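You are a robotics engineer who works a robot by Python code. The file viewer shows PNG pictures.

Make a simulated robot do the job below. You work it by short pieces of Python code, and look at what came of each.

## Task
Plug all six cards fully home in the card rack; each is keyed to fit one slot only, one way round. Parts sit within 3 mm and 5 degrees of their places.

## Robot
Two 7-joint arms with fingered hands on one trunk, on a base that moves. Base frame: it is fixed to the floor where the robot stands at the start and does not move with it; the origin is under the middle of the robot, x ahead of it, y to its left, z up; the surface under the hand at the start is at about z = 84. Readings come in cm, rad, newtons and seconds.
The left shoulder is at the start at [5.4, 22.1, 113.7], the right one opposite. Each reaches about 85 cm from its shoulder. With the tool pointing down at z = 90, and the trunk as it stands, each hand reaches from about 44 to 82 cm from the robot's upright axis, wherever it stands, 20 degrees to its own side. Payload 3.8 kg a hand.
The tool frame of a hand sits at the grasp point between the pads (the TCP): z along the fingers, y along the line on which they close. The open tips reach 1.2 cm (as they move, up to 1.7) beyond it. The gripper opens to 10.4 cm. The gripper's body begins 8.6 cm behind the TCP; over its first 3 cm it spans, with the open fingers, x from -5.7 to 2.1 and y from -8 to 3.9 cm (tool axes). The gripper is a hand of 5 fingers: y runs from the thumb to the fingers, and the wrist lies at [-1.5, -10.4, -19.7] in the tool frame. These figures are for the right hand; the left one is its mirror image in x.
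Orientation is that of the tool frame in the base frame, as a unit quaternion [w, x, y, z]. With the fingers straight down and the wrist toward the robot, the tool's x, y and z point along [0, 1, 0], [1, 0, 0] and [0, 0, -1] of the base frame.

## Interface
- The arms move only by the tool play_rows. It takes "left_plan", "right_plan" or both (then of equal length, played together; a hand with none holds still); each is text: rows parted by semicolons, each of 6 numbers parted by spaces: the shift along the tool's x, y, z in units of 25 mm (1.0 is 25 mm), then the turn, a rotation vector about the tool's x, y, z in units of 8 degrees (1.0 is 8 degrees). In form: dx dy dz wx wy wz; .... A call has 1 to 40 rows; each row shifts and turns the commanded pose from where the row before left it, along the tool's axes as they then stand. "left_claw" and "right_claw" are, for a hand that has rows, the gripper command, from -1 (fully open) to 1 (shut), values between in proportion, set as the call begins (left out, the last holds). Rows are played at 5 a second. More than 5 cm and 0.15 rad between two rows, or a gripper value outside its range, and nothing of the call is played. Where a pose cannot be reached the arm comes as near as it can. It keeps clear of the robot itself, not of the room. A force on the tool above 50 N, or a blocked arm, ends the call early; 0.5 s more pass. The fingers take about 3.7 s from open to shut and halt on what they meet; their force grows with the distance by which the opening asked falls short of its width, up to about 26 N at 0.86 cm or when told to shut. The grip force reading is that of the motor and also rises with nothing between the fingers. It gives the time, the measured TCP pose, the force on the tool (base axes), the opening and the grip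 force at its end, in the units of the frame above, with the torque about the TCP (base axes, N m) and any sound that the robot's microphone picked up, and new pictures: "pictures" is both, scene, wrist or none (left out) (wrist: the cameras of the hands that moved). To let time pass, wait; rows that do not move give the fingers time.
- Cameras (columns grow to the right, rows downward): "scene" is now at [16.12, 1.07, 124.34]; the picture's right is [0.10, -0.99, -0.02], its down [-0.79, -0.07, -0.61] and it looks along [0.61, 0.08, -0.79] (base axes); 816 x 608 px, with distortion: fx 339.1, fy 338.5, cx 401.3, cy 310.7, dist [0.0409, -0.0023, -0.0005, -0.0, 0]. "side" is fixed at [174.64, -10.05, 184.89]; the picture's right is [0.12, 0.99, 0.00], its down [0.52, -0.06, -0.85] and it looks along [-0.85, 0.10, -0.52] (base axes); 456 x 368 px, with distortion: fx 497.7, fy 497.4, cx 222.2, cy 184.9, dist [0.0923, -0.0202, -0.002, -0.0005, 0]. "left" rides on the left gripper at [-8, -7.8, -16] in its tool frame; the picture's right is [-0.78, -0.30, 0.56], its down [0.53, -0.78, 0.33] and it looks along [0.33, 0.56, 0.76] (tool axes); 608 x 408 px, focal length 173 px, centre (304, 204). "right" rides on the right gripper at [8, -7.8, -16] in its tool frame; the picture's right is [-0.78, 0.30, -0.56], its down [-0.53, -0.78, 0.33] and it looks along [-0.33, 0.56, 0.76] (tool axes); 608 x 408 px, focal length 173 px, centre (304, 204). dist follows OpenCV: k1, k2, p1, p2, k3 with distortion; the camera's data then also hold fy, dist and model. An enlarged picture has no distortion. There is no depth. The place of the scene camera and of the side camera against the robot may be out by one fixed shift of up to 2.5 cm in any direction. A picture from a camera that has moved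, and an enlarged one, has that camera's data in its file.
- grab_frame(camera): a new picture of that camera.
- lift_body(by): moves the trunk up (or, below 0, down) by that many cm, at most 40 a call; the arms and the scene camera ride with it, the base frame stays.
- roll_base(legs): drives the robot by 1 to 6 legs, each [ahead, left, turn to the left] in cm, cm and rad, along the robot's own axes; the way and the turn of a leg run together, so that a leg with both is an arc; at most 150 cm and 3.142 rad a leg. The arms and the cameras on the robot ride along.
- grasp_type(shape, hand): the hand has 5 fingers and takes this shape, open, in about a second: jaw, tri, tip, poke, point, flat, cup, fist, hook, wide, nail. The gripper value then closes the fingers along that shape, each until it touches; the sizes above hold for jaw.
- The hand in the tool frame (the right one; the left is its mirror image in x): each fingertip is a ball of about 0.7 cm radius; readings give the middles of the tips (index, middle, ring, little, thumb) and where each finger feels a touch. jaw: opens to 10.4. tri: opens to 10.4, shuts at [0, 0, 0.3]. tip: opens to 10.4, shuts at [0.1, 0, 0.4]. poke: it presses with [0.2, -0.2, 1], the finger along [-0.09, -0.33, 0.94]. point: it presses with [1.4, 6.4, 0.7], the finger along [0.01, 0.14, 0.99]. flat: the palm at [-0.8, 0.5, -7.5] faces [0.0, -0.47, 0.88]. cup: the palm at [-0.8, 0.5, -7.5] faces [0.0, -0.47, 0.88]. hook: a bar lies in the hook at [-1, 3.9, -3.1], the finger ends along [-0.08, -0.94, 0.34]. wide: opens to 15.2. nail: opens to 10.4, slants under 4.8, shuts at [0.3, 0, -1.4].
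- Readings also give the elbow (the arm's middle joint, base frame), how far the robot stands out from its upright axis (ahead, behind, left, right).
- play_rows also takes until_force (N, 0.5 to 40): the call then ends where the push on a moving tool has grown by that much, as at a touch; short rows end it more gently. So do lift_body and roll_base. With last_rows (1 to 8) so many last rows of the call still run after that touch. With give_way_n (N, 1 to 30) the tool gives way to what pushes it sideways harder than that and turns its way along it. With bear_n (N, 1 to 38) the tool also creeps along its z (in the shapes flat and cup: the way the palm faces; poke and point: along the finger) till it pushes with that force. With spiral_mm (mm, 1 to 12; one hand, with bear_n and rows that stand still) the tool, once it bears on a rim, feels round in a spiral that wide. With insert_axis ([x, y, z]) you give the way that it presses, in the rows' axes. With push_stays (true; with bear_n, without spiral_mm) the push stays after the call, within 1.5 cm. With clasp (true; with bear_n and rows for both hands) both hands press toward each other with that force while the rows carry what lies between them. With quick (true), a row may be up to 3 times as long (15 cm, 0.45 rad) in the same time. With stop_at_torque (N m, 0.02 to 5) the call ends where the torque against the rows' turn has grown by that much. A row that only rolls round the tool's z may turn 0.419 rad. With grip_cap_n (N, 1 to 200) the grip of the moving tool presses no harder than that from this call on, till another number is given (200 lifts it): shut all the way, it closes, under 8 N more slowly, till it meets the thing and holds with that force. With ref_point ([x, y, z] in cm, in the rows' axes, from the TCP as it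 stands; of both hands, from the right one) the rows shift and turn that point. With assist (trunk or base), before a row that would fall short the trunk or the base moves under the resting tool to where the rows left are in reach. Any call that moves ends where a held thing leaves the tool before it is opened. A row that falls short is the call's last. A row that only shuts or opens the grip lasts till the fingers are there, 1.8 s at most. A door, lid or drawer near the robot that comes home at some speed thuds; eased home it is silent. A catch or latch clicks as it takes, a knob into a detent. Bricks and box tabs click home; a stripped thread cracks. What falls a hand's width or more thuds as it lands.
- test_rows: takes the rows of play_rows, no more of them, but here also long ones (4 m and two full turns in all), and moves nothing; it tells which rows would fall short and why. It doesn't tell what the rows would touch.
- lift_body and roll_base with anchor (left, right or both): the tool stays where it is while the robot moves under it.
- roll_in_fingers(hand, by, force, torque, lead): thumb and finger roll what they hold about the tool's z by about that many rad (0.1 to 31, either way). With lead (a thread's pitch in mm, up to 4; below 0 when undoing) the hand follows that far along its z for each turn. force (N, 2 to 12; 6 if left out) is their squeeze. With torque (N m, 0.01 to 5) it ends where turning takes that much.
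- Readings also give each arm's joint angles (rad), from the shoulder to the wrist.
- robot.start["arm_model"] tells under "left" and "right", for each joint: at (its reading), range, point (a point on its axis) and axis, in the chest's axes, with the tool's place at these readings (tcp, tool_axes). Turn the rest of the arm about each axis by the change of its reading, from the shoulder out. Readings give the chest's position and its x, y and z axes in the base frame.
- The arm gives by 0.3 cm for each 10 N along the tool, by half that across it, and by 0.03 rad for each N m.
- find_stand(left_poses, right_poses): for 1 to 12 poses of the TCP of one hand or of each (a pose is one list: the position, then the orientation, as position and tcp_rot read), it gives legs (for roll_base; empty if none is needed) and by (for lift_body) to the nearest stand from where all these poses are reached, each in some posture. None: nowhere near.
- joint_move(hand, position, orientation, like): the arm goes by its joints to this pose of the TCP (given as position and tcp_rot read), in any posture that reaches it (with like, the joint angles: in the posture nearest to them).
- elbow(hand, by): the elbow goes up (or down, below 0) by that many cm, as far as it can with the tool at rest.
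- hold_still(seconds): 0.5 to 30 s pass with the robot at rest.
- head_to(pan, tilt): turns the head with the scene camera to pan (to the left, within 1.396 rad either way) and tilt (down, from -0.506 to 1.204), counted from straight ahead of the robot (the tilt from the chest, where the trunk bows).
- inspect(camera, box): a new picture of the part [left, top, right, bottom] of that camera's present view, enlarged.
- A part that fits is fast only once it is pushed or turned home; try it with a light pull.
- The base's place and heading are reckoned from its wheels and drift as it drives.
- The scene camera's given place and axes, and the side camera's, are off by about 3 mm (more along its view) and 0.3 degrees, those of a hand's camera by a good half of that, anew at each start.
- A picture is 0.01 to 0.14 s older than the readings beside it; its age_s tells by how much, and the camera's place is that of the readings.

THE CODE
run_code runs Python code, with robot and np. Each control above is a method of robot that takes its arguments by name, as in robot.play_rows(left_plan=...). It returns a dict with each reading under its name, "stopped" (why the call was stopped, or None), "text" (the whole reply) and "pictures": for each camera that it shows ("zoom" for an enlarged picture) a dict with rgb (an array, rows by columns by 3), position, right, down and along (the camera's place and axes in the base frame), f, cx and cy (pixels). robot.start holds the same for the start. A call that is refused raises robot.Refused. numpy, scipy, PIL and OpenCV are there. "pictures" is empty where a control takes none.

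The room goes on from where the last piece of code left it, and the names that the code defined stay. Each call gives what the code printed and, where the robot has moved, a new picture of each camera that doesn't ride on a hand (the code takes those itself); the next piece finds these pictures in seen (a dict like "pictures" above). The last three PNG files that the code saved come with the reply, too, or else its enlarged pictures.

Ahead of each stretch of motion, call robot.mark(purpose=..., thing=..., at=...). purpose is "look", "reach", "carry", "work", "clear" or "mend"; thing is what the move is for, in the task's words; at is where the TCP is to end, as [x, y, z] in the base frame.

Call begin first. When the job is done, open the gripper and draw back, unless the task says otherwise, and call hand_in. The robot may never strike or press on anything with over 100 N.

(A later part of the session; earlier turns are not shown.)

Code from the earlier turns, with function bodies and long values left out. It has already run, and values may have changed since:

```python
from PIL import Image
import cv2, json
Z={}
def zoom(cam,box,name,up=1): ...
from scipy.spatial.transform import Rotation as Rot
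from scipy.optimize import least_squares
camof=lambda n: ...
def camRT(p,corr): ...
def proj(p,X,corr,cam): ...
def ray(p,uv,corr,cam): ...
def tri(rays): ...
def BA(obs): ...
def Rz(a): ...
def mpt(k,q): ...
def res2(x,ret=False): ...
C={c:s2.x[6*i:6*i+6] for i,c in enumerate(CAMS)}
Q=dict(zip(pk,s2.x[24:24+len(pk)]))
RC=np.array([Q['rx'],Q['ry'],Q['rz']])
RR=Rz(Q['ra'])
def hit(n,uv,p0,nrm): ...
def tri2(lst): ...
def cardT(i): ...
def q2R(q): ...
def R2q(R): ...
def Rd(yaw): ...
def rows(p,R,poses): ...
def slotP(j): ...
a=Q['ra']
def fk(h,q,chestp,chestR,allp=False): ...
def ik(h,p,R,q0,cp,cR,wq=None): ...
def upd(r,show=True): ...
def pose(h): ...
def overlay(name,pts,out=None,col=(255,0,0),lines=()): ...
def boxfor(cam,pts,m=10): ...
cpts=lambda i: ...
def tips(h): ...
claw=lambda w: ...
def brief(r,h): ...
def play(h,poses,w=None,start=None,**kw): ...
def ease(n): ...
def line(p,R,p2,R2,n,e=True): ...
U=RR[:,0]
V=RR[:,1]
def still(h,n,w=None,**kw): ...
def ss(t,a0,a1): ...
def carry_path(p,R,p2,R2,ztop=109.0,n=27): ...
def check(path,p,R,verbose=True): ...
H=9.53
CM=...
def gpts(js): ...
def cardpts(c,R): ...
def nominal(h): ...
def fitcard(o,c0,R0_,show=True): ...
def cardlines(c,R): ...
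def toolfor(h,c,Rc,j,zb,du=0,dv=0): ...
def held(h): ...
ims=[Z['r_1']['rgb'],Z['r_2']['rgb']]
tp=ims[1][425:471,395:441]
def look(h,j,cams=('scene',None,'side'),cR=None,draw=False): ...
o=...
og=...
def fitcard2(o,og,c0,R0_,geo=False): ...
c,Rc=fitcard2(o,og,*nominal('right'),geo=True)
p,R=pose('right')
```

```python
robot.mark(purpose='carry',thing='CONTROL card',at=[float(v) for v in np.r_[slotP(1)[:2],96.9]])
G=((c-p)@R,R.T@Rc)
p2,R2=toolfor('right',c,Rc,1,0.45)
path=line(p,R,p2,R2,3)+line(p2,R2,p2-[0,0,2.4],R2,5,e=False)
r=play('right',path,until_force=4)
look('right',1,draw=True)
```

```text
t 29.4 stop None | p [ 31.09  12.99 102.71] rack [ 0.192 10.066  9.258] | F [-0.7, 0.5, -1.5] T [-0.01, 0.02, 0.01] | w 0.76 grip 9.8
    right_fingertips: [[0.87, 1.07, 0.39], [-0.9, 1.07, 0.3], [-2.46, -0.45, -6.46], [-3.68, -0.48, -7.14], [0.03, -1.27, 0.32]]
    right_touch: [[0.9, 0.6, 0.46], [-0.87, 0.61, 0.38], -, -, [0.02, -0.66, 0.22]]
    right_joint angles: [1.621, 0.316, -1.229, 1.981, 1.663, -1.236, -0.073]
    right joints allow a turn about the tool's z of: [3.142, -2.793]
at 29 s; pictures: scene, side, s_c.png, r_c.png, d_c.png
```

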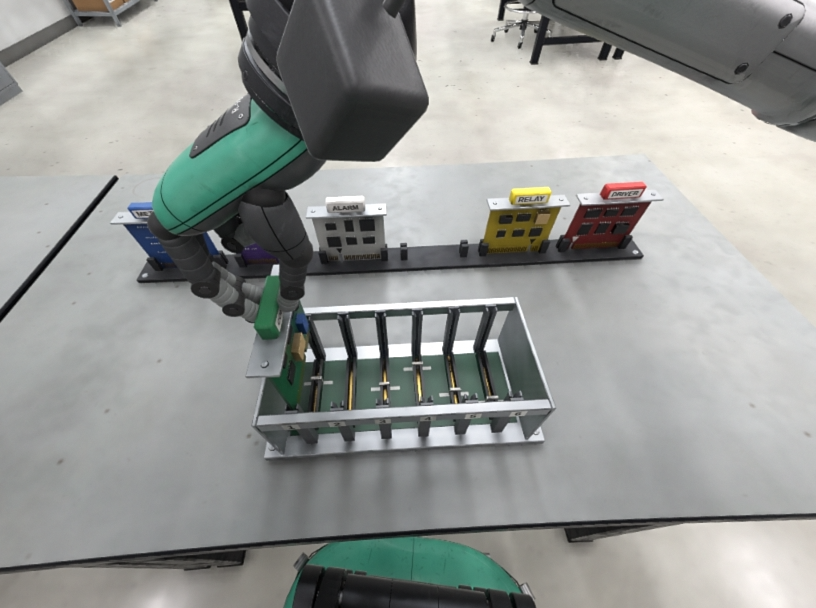

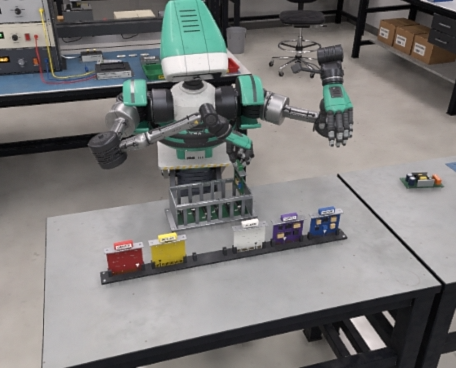

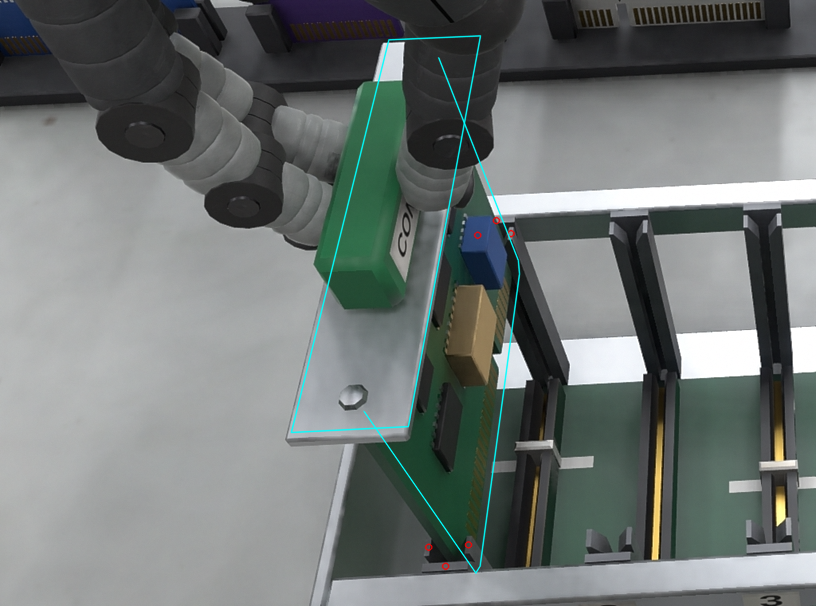

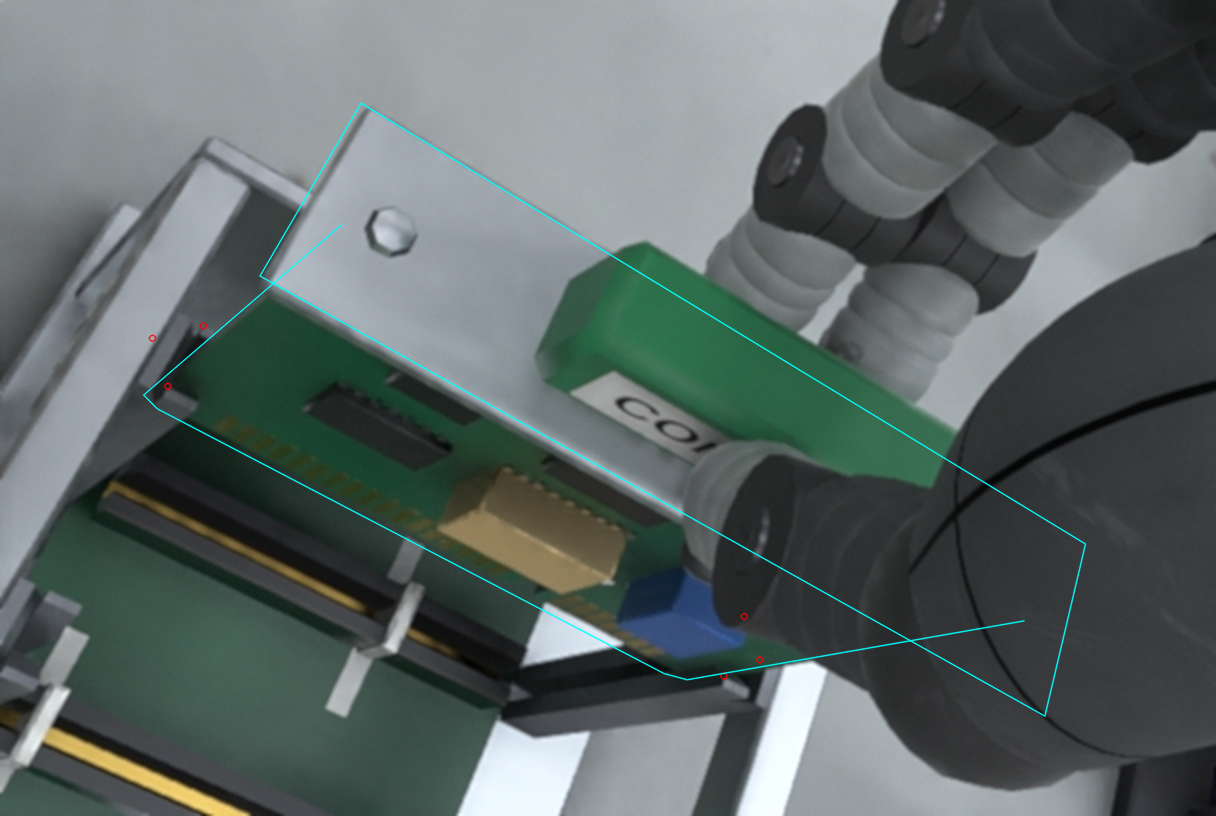

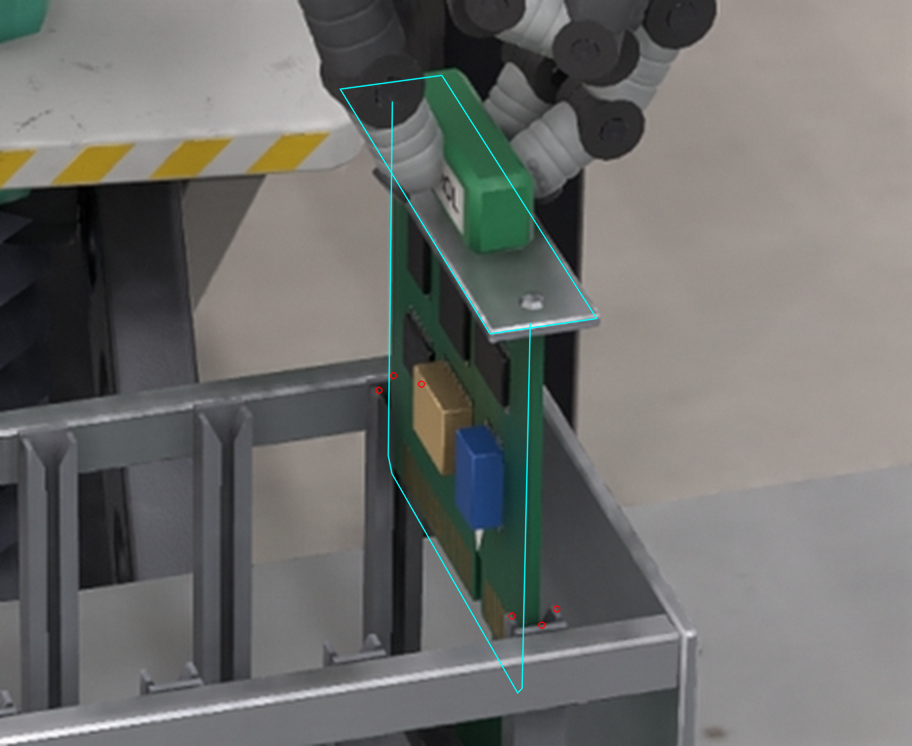

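```python
p,R=pose('right')
p2=slotP(1)+[0,0,2.4]+.1*U+.1*V
r=play('right',line(p,R,p2,Rd(a+np.pi/2),15,e=False),until_force=4)
look('right',1)
```

```text
t 31.9 stop stopped in row 10 (right hand): the force on the tool changed by as much as was asked; the commanded pose now lies on the row's line, as far along as the tool got | p [30.87 12.99 99.19] rack [-0.025 10.101  5.738] | F [-0.1, 0.7, -2.4] T [0.0, -0.02, -0.04] | w 0.8 grip 10.0
    right_fingertips: [[0.87, 1.07, 0.39], [-0.9, 1.07, 0.3], [-2.46, -0.45, -6.46], [-3.68, -0.48, -7.14], [0.03, -1.27, 0.32]]
    right_touch: [[0.91, 0.58, 0.45], [-0.9, 0.62, 0.38], -, -, [-0.04, -0.8, 0.31]]
    right_joint angles: [1.578, 0.33, -1.299, 1.998, 1.6, -1.183, -0.086]
    right joints allow a turn about the tool's z of: [3.142, -2.793]
    stopped in row 10 (right hand): the force on the tool changed by as much as was asked; the commanded pose now lies on the row's line, as far along as the tool got
at 32 s; pictures: scene, side, s_c.png, r_c.png, d_c.png
```

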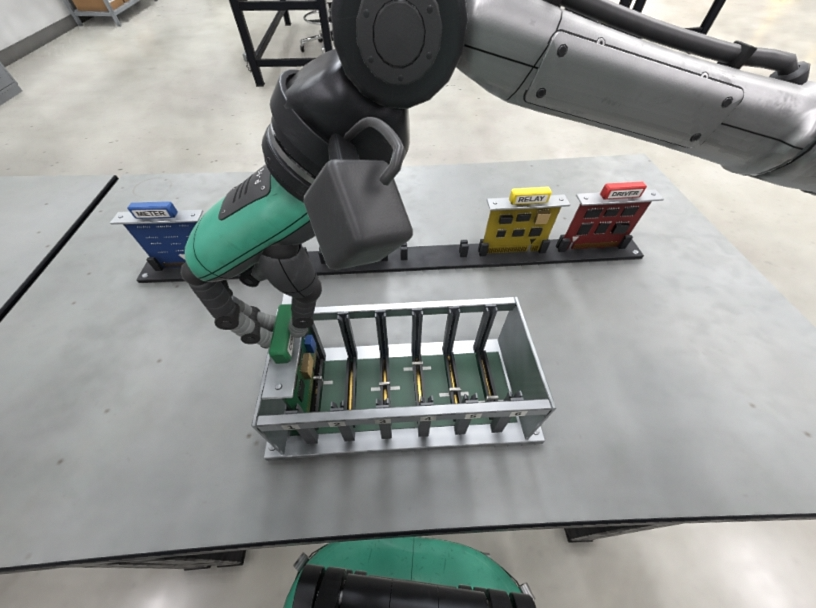

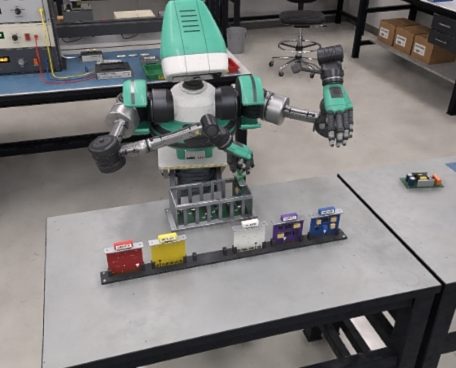

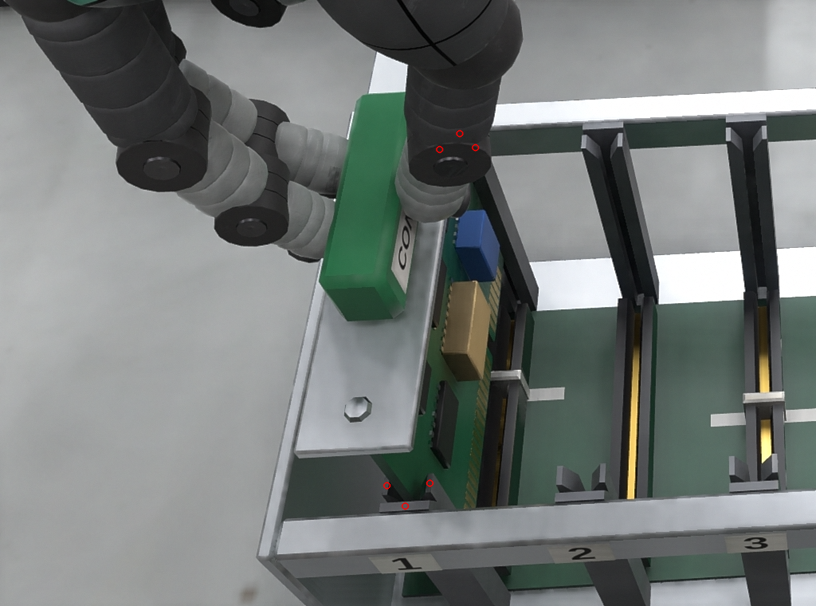

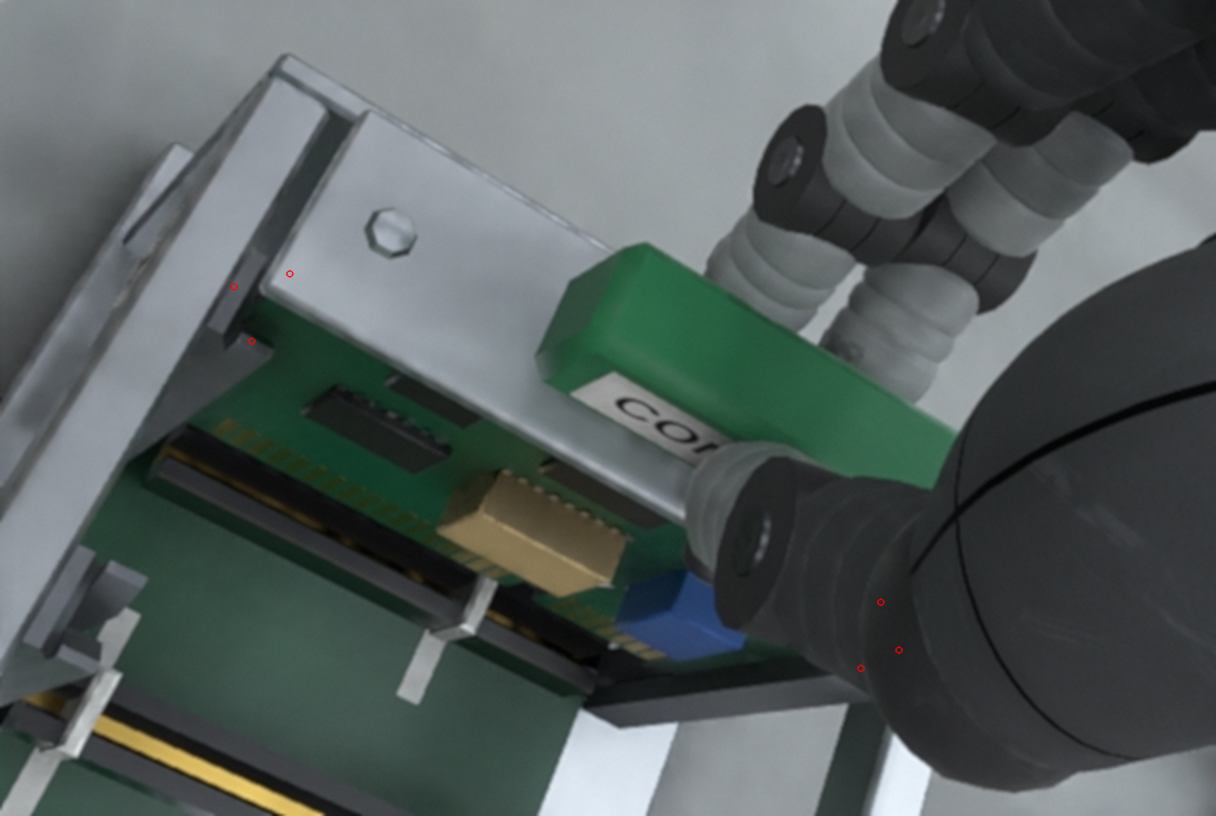

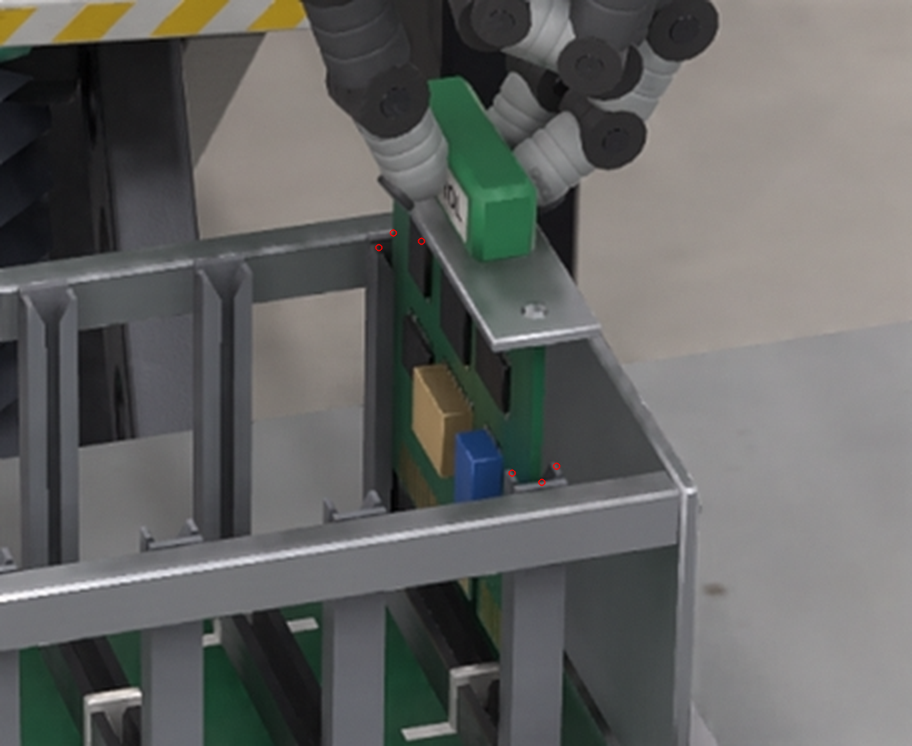

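```python
p,R=pose('right')
p2=slotP(1)+[0,0,2.4]+.05*U+.15*V
robot.mark(purpose='work',thing='CONTROL card',at=[float(v) for v in p2])
r=play('right',line(p,R,p2,Rd(a+np.pi/2),10,e=False),until_force=9)
look('right',1)
```

```text
t 34.5 stop stopped in row 10 (right hand): the force on the tool changed by as much as was asked; the commanded pose now lies on the row's line, as far along as the tool got | p [31.02 13.15 96.77] rack [ 0.148 10.235  3.318] | F [-0.5, 0.0, -1.6] T [0.05, 0.01, -0.03] | w 0.85 grip 10.1
    right_fingertips: [[0.97, 1.07, 0.45], [-0.9, 1.07, 0.3], [-2.46, -0.45, -6.46], [-3.68, -0.48, -7.14], [-0.05, -1.44, 0.31]]
    right_touch: [[0.85, 0.55, 0.41], [-0.86, 0.56, 0.37], -, -, [0.03, -0.69, 0.36]]
    right_joint angles: [1.543, 0.335, -1.337, 2.007, 1.546, -1.157, -0.091]
    right joints allow a turn about the tool's z of: [2.967, -2.967]
    stopped in row 10 (right hand): the force on the tool changed by as much as was asked; the commanded pose now lies on the row's line, as far along as the tool got
at 35 s; pictures: scene, side, s_c.png, r_c.png, d_c.png
```

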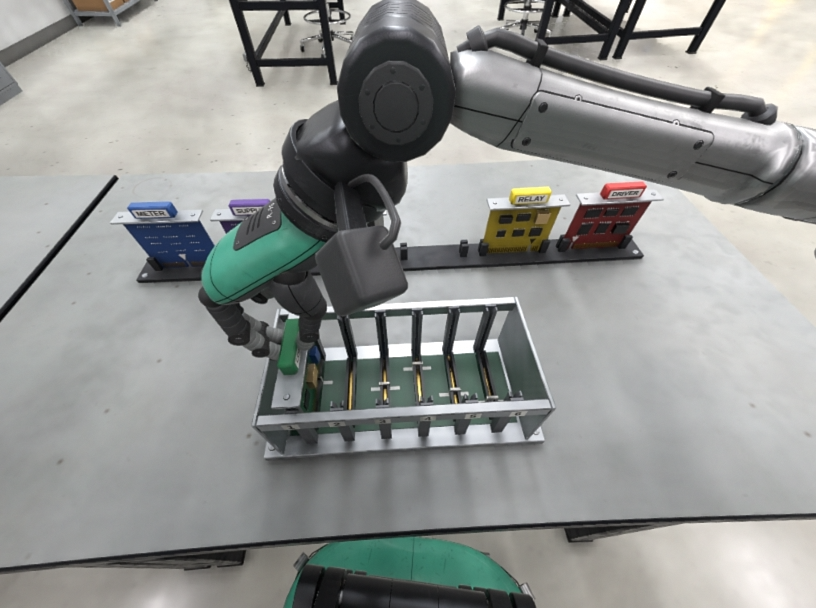

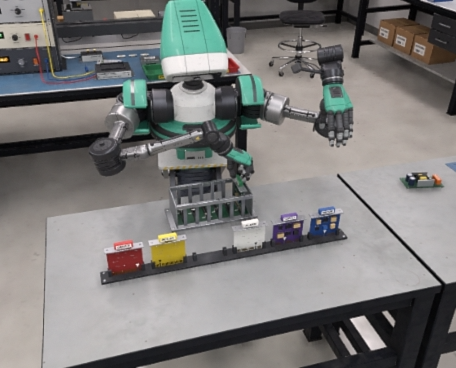

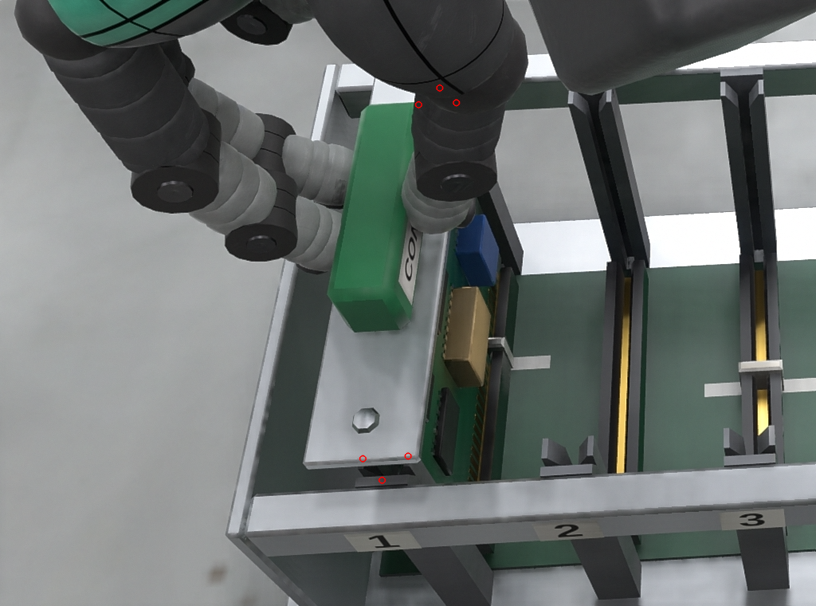

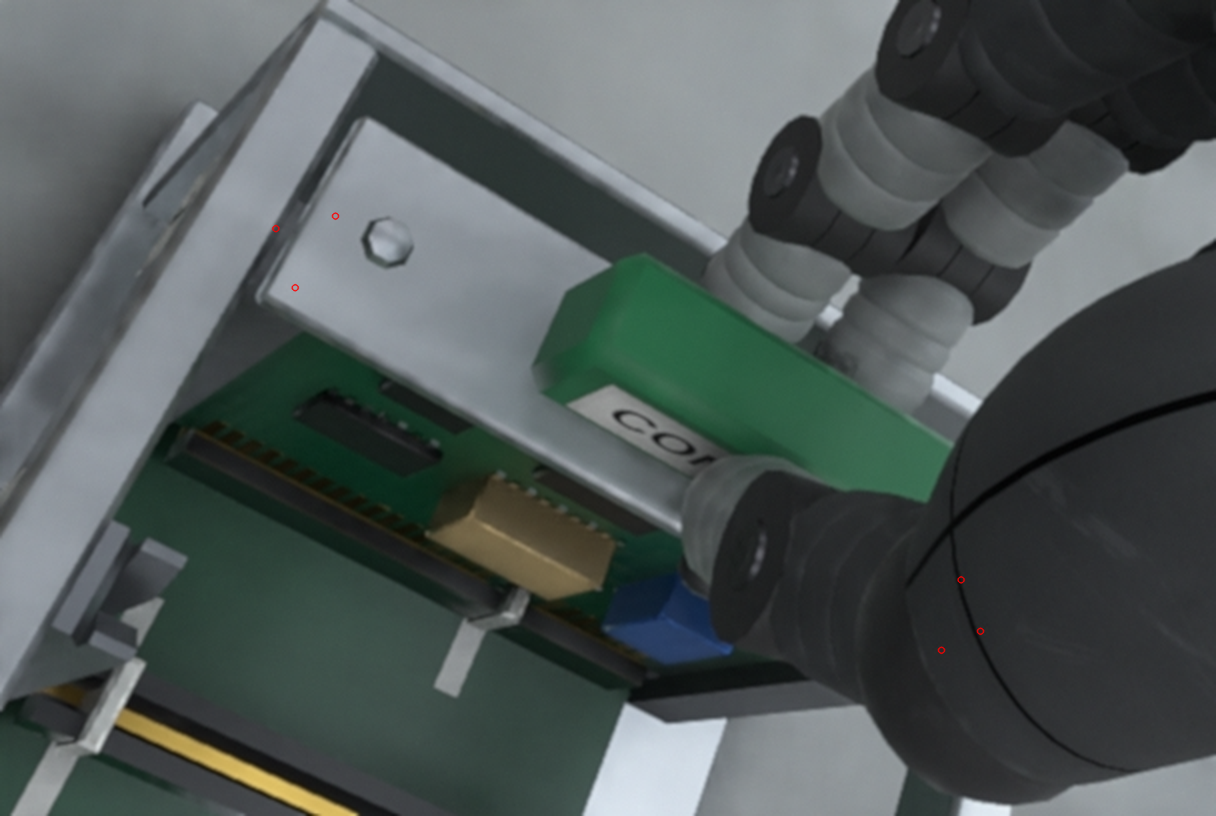

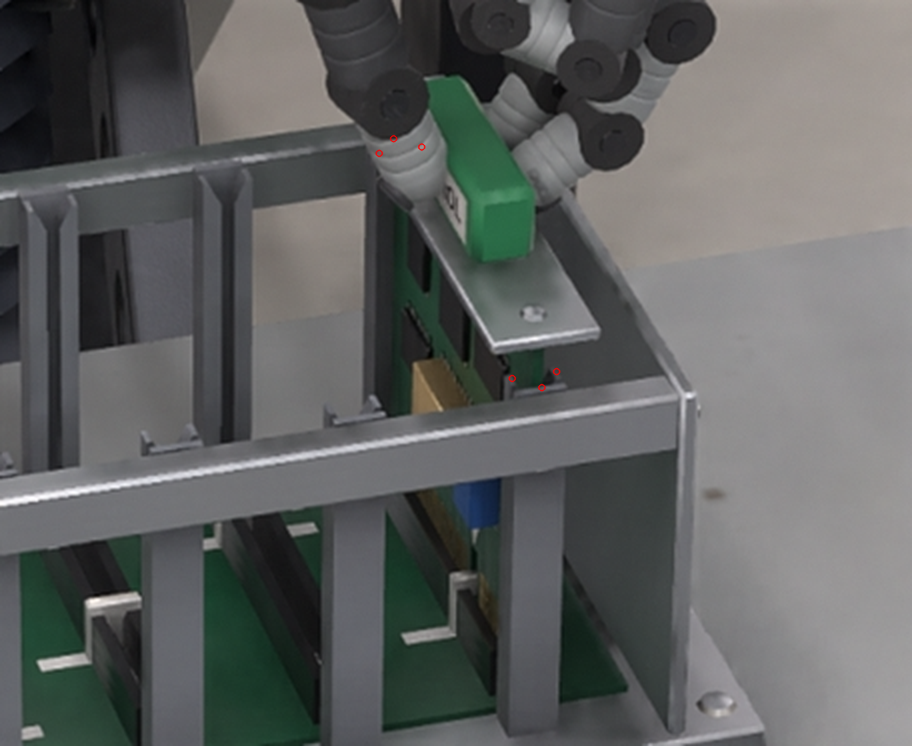

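```python
p,R=pose('right')
r=play('right',[(p,R)]*2+line(p,R,p-[0,0,1.7],R,9,e=False),w=0,grip_cap_n=200,until_force=32)
look('right',1)
```

```text
t 37.1 stop None | p [31.01 13.12 96.06] rack [ 0.133 10.207  2.608] | F [2.0, -3.3, 19.3] T [-0.08, -0.03, -0.01] | w 0.6 grip 26.1
    right_fingertips: [[0.7, 0.96, 0.45], [-0.72, 0.97, 0.29], [-2.51, -0.34, -6.55], [-3.68, -0.48, -7.14], [-0.02, -1.33, 0.31]]
    right_touch: [[0.64, 0.62, 0.42], [-0.86, 0.58, 0.28], -, -, [0.02, -0.8, 0.27]]
    right_joint angles: [1.525, 0.34, -1.347, 2.011, 1.525, -1.141, -0.098]
    right joints allow a turn about the tool's z of: [2.967, -2.967]
    heard: snap
at 37 s; pictures: scene, side, s_c.png, r_c.png, d_c.png
```

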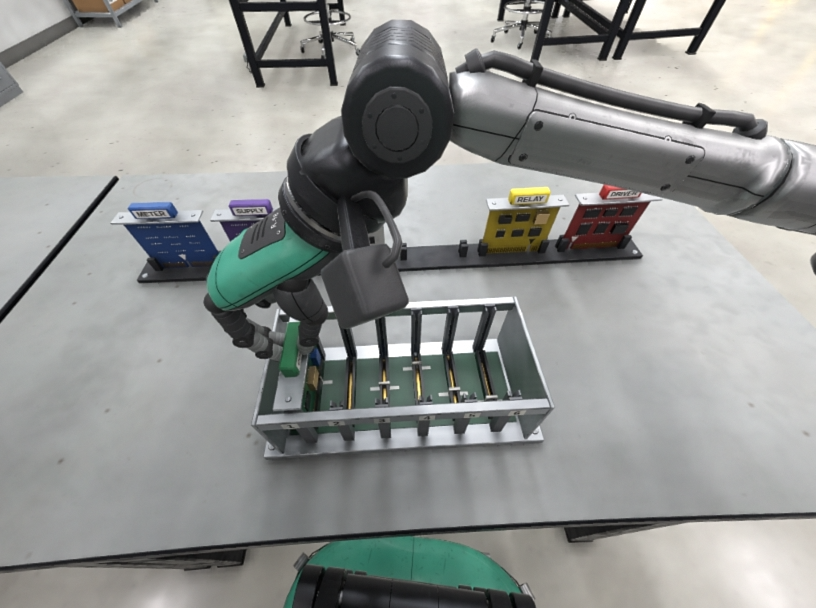

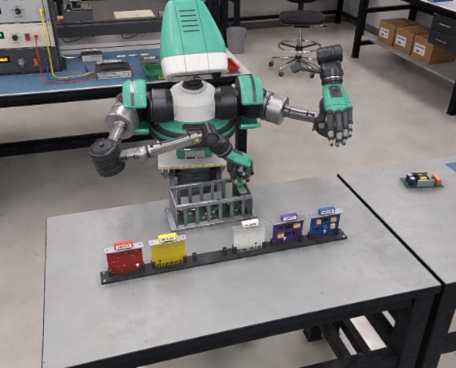

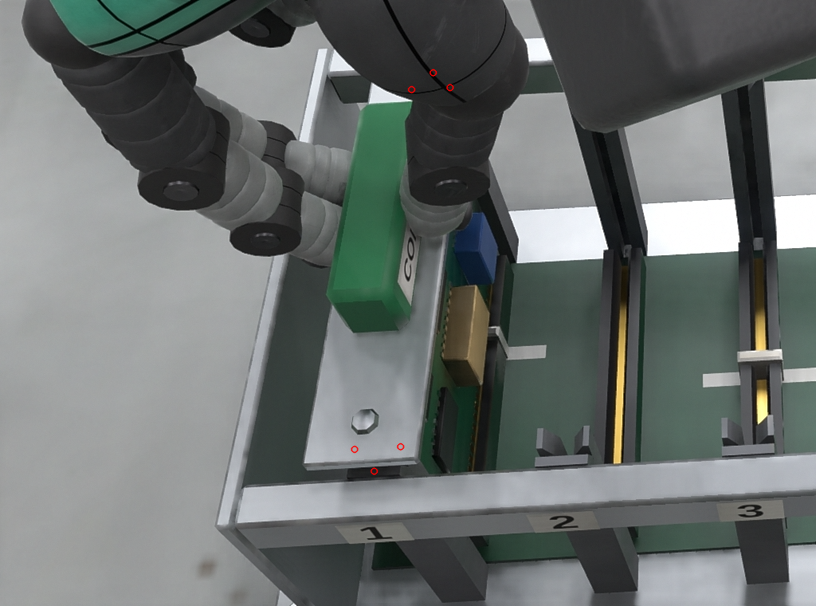

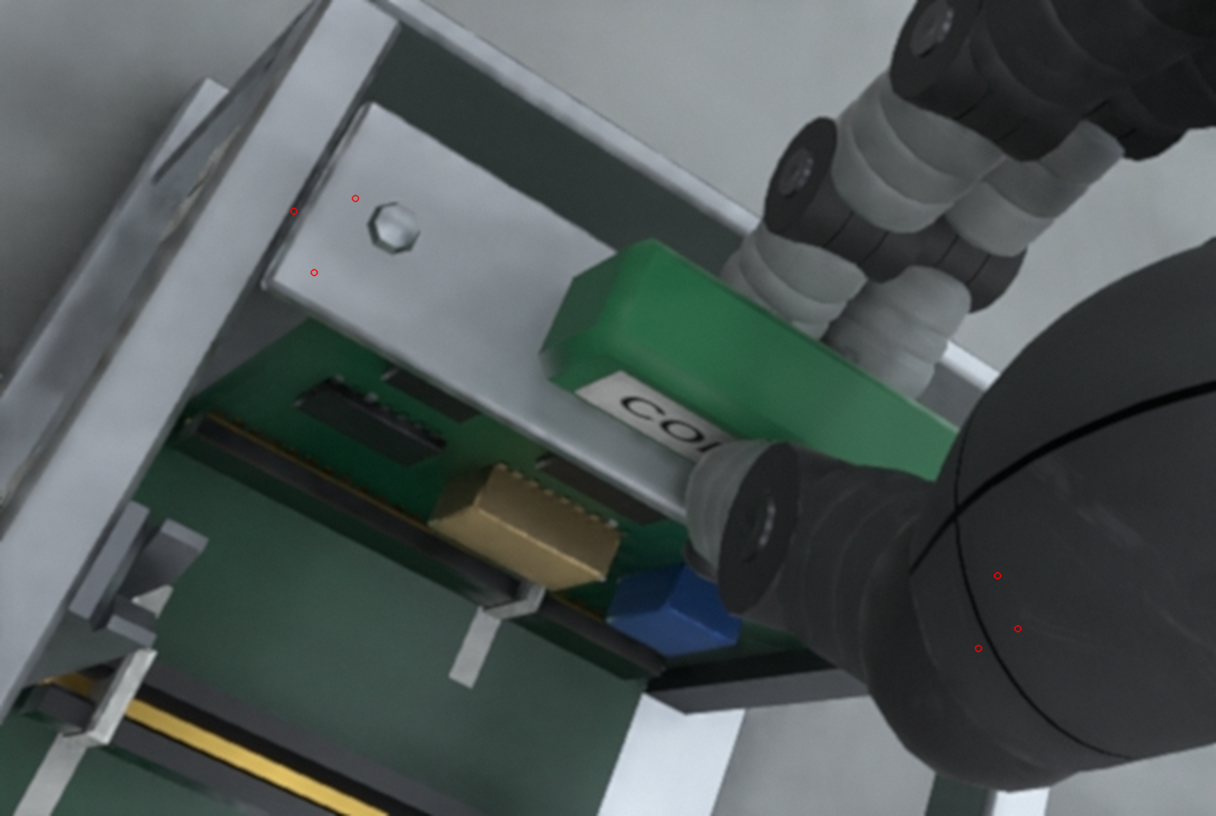

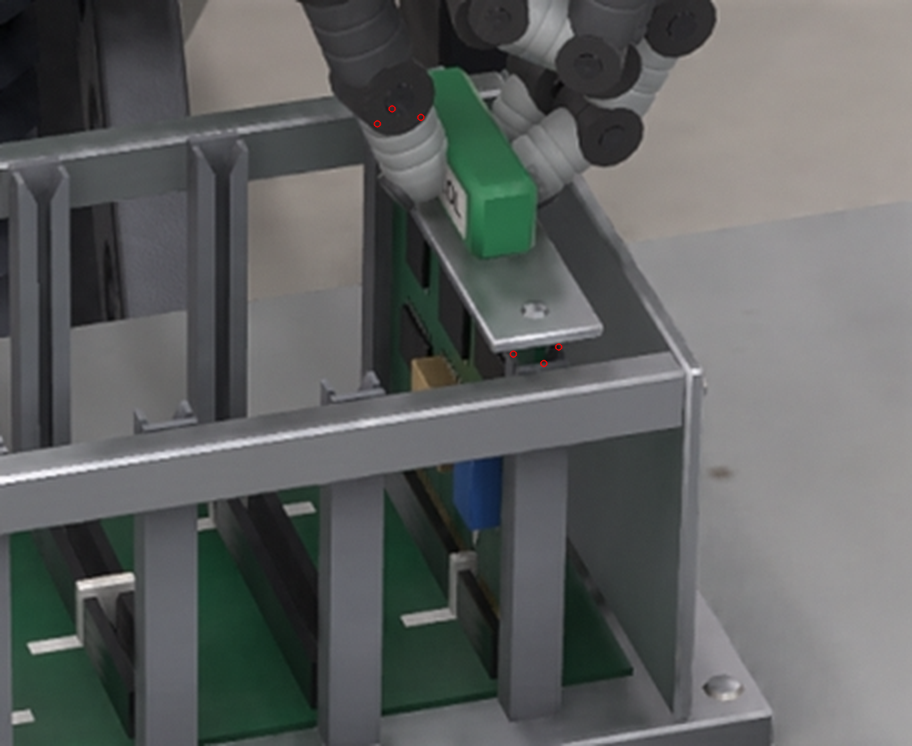

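```python
o={'r_c':{'sN':(394,228),'pNL':(371,101),'pNR':(268,283)},'s_c':{'sN':(364,421),'pNL':(305,464),'pNR':(417,460)},'d_c':{'sF':(535,310),'pFL':(601,327),'pFR':(492,343)}}
og={'s_c':{'gN2B':(561,461),'gN3B':(748,450)},'d_c':{'gF1B':(542,367)},'r_c':{'gN2B':(110,560),'gN2L':(184,533),'gN2R':(132,629)}}
c,Rc=fitcard2(o,og,*nominal('right'))
p,R=pose('right')
r=play('right',line(p,R,p+[0,0,1.2],R,4))
```

```text
rms 0.91 [] geo [-0. -0.]
r_c [-0.1   -0.06  -0.014] [ 0.013 -0.043  0.031]
s_c [ 0.018  0.002 -0.011] [ 0.013  0.006 -0.001]
d_c [-0.026  0.018  0.047] [ 0.007  0.002 -0.001]
plate [ 0.009 10.105  0.843] rot deg [ 1.33  -0.027  0.144]
bottom N [-4.987 10.314 -8.687] F [ 5.013 10.339 -8.682]
t 38.1 stop None | p [31.1  13.19 96.3 ] rack [ 0.233 10.262  2.848] | F [0.7, 0.4, -2.5] T [0.02, 0.01, -0.02] | w 0.52 grip 26.4
    right_fingertips: [[0.7, 0.96, 0.45], [-0.75, 0.99, 0.44], [-2.51, -0.34, -6.55], [-3.68, -0.48, -7.14], [-0.02, -1.33, 0.31]]
    right_touch: [[0.77, 0.57, 0.39], [-0.8, 0.54, 0.4], -, -, [0.05, -0.78, 0.31]]
    right_joint angles: [1.529, 0.339, -1.342, 2.011, 1.532, -1.154, -0.094]
    right joints allow a turn about the tool's z of: [2.967, -2.967]
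at 38 s; pictures: scene, side
```

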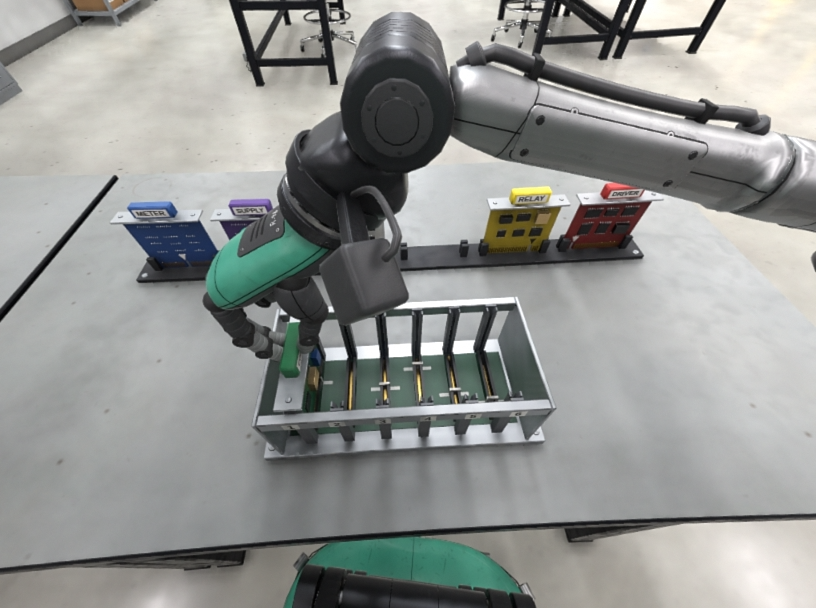

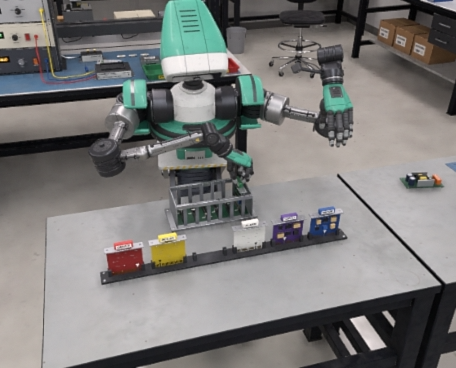

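```python
def homeview(js,name='d_h',box=None):
    pts=[];ln=[]
    for j in js:
        c=slotP(j)+[0,0,.83];pts+=[c+RR@np.array(CM[k]) for k in('sN','sF')];ln+=cardlines(c,RR)[2:3]
    zoom('side',box or boxfor('side',pts+[q+[0,0,-8] for q in pts],8),name,2);overlay(name,pts,lines=ln)
homeview([1])
```

```text
at 38 s; pictures: d_h.png
```

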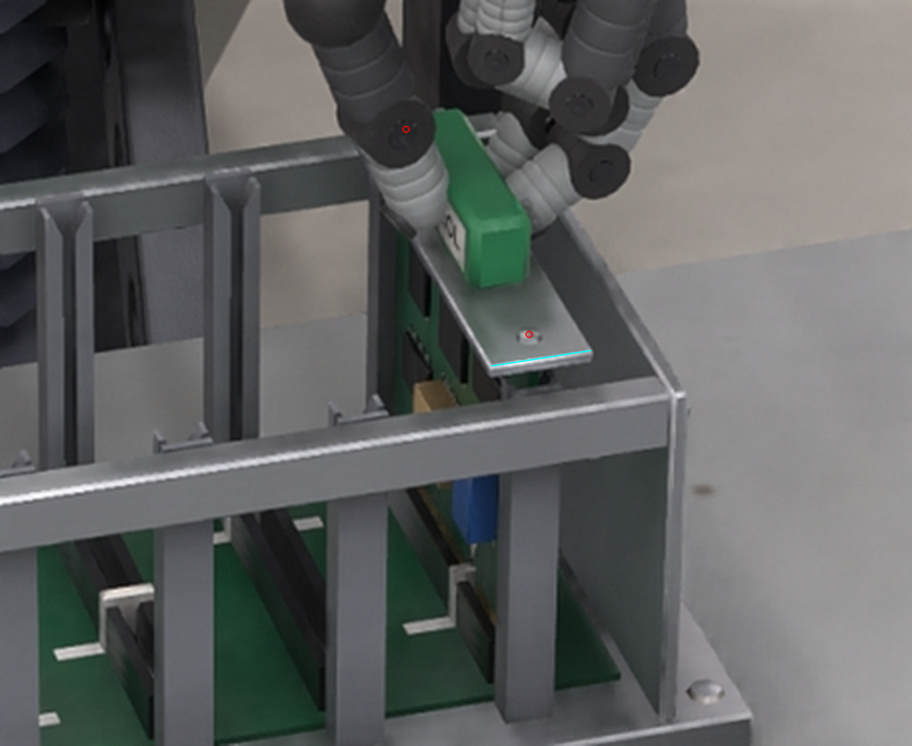

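```python
def graspP(i):
    c=cardT(i)[0];l=(c-RC)@RR
    return RC+RR@np.array([23.26,l[1],l[2]+1.9])
def reach_path(p,R,p2,R2,ztop=101.0,n=24):
    w=Rot.from_matrix(R.T@R2).as_rotvec();out=[]
    for t in np.arange(1,n+1)/n:
        z=p[2]+(ztop-p[2])*ss(t,0,.25)+(p2[2]-ztop)*ss(t,.72,1)
        xy=p+(p2-p)*ss(t,.13,.86)
        out.append((np.r_[xy[:2],z],R@Rot.from_rotvec(w*ss(t,.14,.85)).as_matrix()))
    return out
fl=lambda v:[float(x) for x in v]
robot.mark(purpose='clear',thing='CONTROL card',at=fl(pose('right')[0]))
r=still('right',1,2.2)
g=graspP(6)
path=reach_path(*pose('right'),g,Rd(a));check(path,*pose('right'),verbose=False)
robot.mark(purpose='reach',thing='DRIVER card',at=fl(g))
r=play('right',path,w=3.0)
print('err',(pose('right')[0]-g)@RR,np.degrees(Rot.from_matrix(pose('right')[1]@Rd(a).T).as_rotvec()))
zoom('right',boxfor('right',cpts(6)+[tips('right')[k] for k in (0,4)]),'r_b',2);overlay('r_b',cpts(6)+tips('right'))
zoom('side',boxfor('side',cpts(6)+tips('right'),5),'d_b',2);overlay('d_b',cpts(6)+tips('right'))
```

```text
t 39.7 stop None | p [30.99 13.21 96.24] rack [ 0.128 10.299  2.788] | F [0.1, 0.4, -0.2] T [0.01, 0.01, -0.01] | w 2.12 grip 0.1
    right_mean force: [0.48, 0.01, -1.04]
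    right_fingertips: [[0.9, 1.79, 0.37], [-0.81, 1.86, 0.45], [-2.46, -0.65, -5.77], [-3.69, -0.78, -6.27], [-0.03, -1.94, 0.31]]
    right_joint angles: [1.531, 0.337, -1.34, 2.011, 1.534, -1.154, -0.093]
    right joints allow a turn about the tool's z of: [2.967, -2.967]
t 45.0 stop None | p [ 60.47 -24.61  95.58] rack [ 23.292 -31.687   2.128] | F [0.4, 0.0, 0.0] T [-0.01, 0.01, -0.04] | w 2.82 grip 0.0
    right_fingertips: [[0.91, 2.21, 0.35], [-0.75, 2.19, 0.45], [-2.54, -0.7, -5.47], [-3.62, -0.89, -6.21], [-0.03, -2.3, 0.25]]
    right_joint angles: [1.503, 1.016, -1.251, 1.7, 1.154, -1.15, 0.545]
    right joints allow a turn about the tool's z of: [2.443, -1.745]
err [0.032 0.026 0.002] [0.236 0.1   0.121]
at 45 s; pictures: scene, side, r_b.png, d_b.png
```

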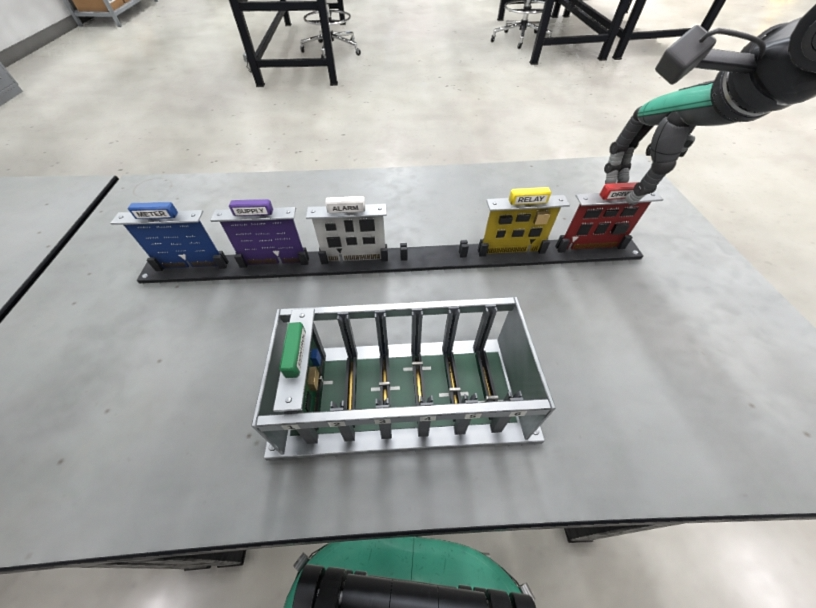

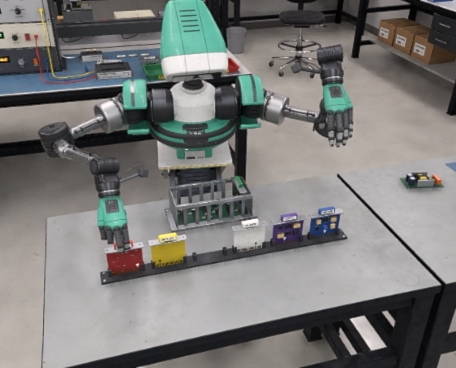

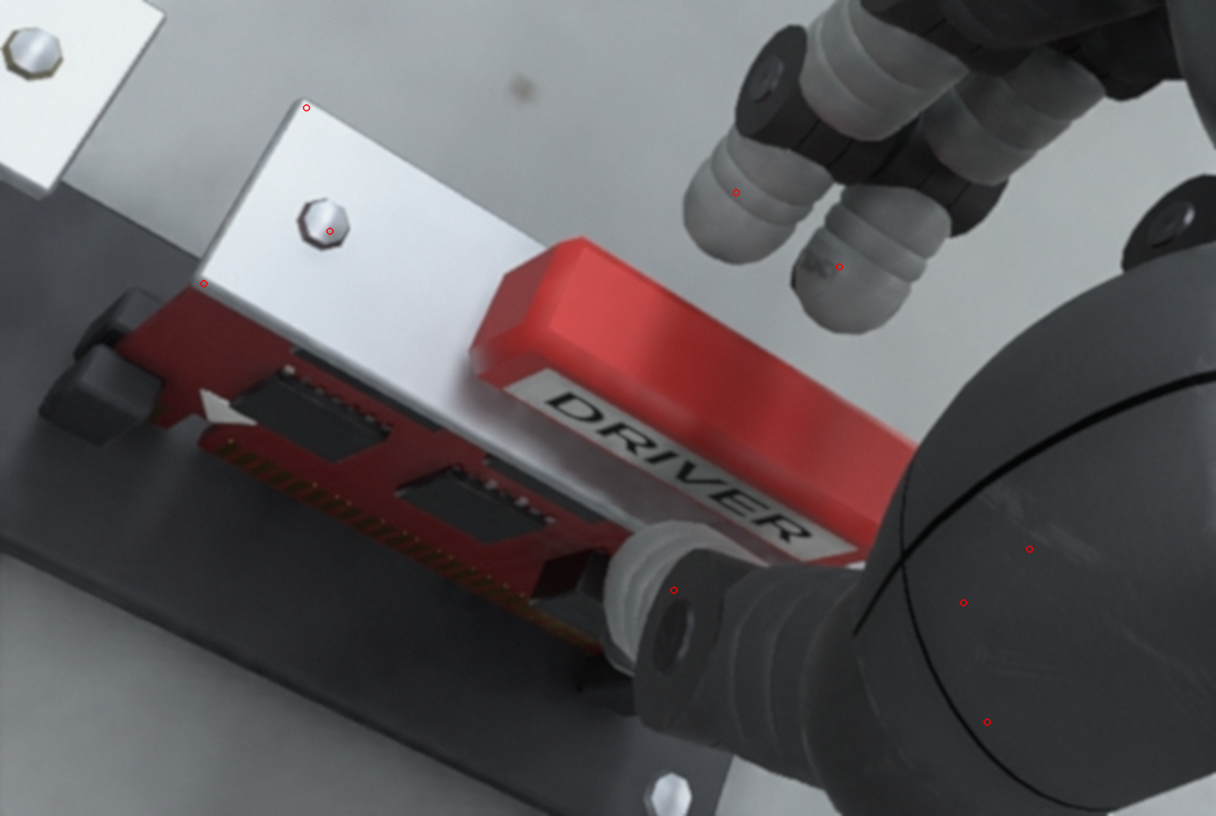

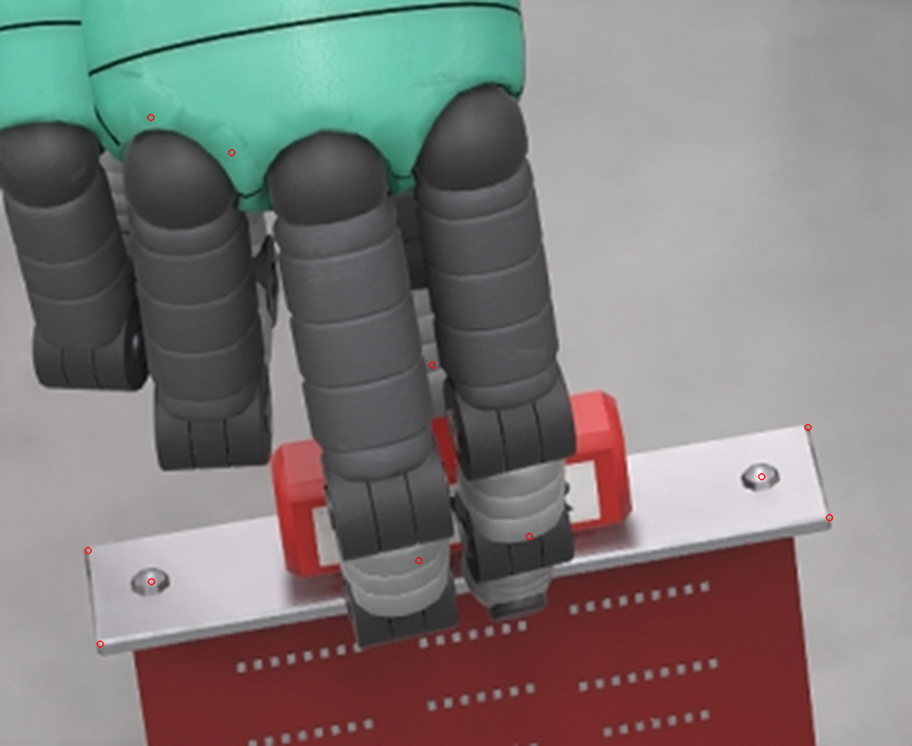

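```python
import re
def touches(r,h):
    for l in r['text'].split('\n'):
        if l.startswith(h+'_touch'):
            return [np.array(eval(m)) for m in re.findall(r'\[[-0-9., ]+\]',l)]
    return []
def goodgrip(r,h):
    t=touches(r,h)
    return len(t)==3 and all(.35<abs(x[1])<1.0 and x[2]<.65 for x in t)
r=still('right',3,0,grip_cap_n=9)
if goodgrip(r,'right'):
    hov=slotP(2)+[0,0,12.1]+.1*U+.1*V
    path=carry_path(*pose('right'),hov,Rd(a+np.pi/2),ztop=107.5,n=29);check(path,*pose('right'),verbose=False)
    robot.mark(purpose='carry',thing='DRIVER card',at=fl(slotP(2)+[0,0,3.3]))
    r=play('right',path)
    look('right',2,cR=nominal('right'),draw=False)
```

```text
t 47.0 stop None | p [ 60.47 -24.6   95.58] rack [ 23.294 -31.677   2.128] | F [-0.2, -0.4, 0.2] T [0.01, 0.01, -0.02] | w 0.89 grip 8.6
    right_mean force: [-0.32, -0.19, 0.27]
    right_fingertips: [[0.91, 1.12, 0.4], [-0.92, 1.23, 0.39], [-2.52, -0.77, -6.36], [-3.61, -0.74, -6.93], [-0.03, -1.36, 0.31]]
    right_touch: [[0.87, 0.58, 0.4], [-0.89, 0.56, 0.34], -, -, [-0.03, -0.78, 0.3]]
    right_joint angles: [1.503, 1.016, -1.251, 1.7, 1.154, -1.15, 0.545]
    right joints allow a turn about the tool's z of: [2.443, -1.745]
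t 53.3 stop None | p [ 31.72   9.11 105.58] rack [ 0.204  6.135 12.128] | F [0.0, -0.2, -0.4] T [0.0, 0.01, 0.02] | w 0.82 grip 9.3
    right_fingertips: [[0.91, 1.12, 0.4], [-0.89, 1.17, 0.55], [-2.53, -0.54, -6.61], [-3.68, -0.59, -7.01], [-0.03, -1.36, 0.29]]
    right_touch: [[0.92, 0.62, 0.36], [-0.94, 0.74, 0.44], -, -, [-0.09, -0.71, 0.33]]
    right_joint angles: [1.67, 0.428, -1.176, 2.03, 1.765, -1.283, -0.108]
    right joints allow a turn about the tool's z of: [3.316, -2.793]
at 53 s; pictures: scene, side, s_c.png, r_c.png, d_c.png
```

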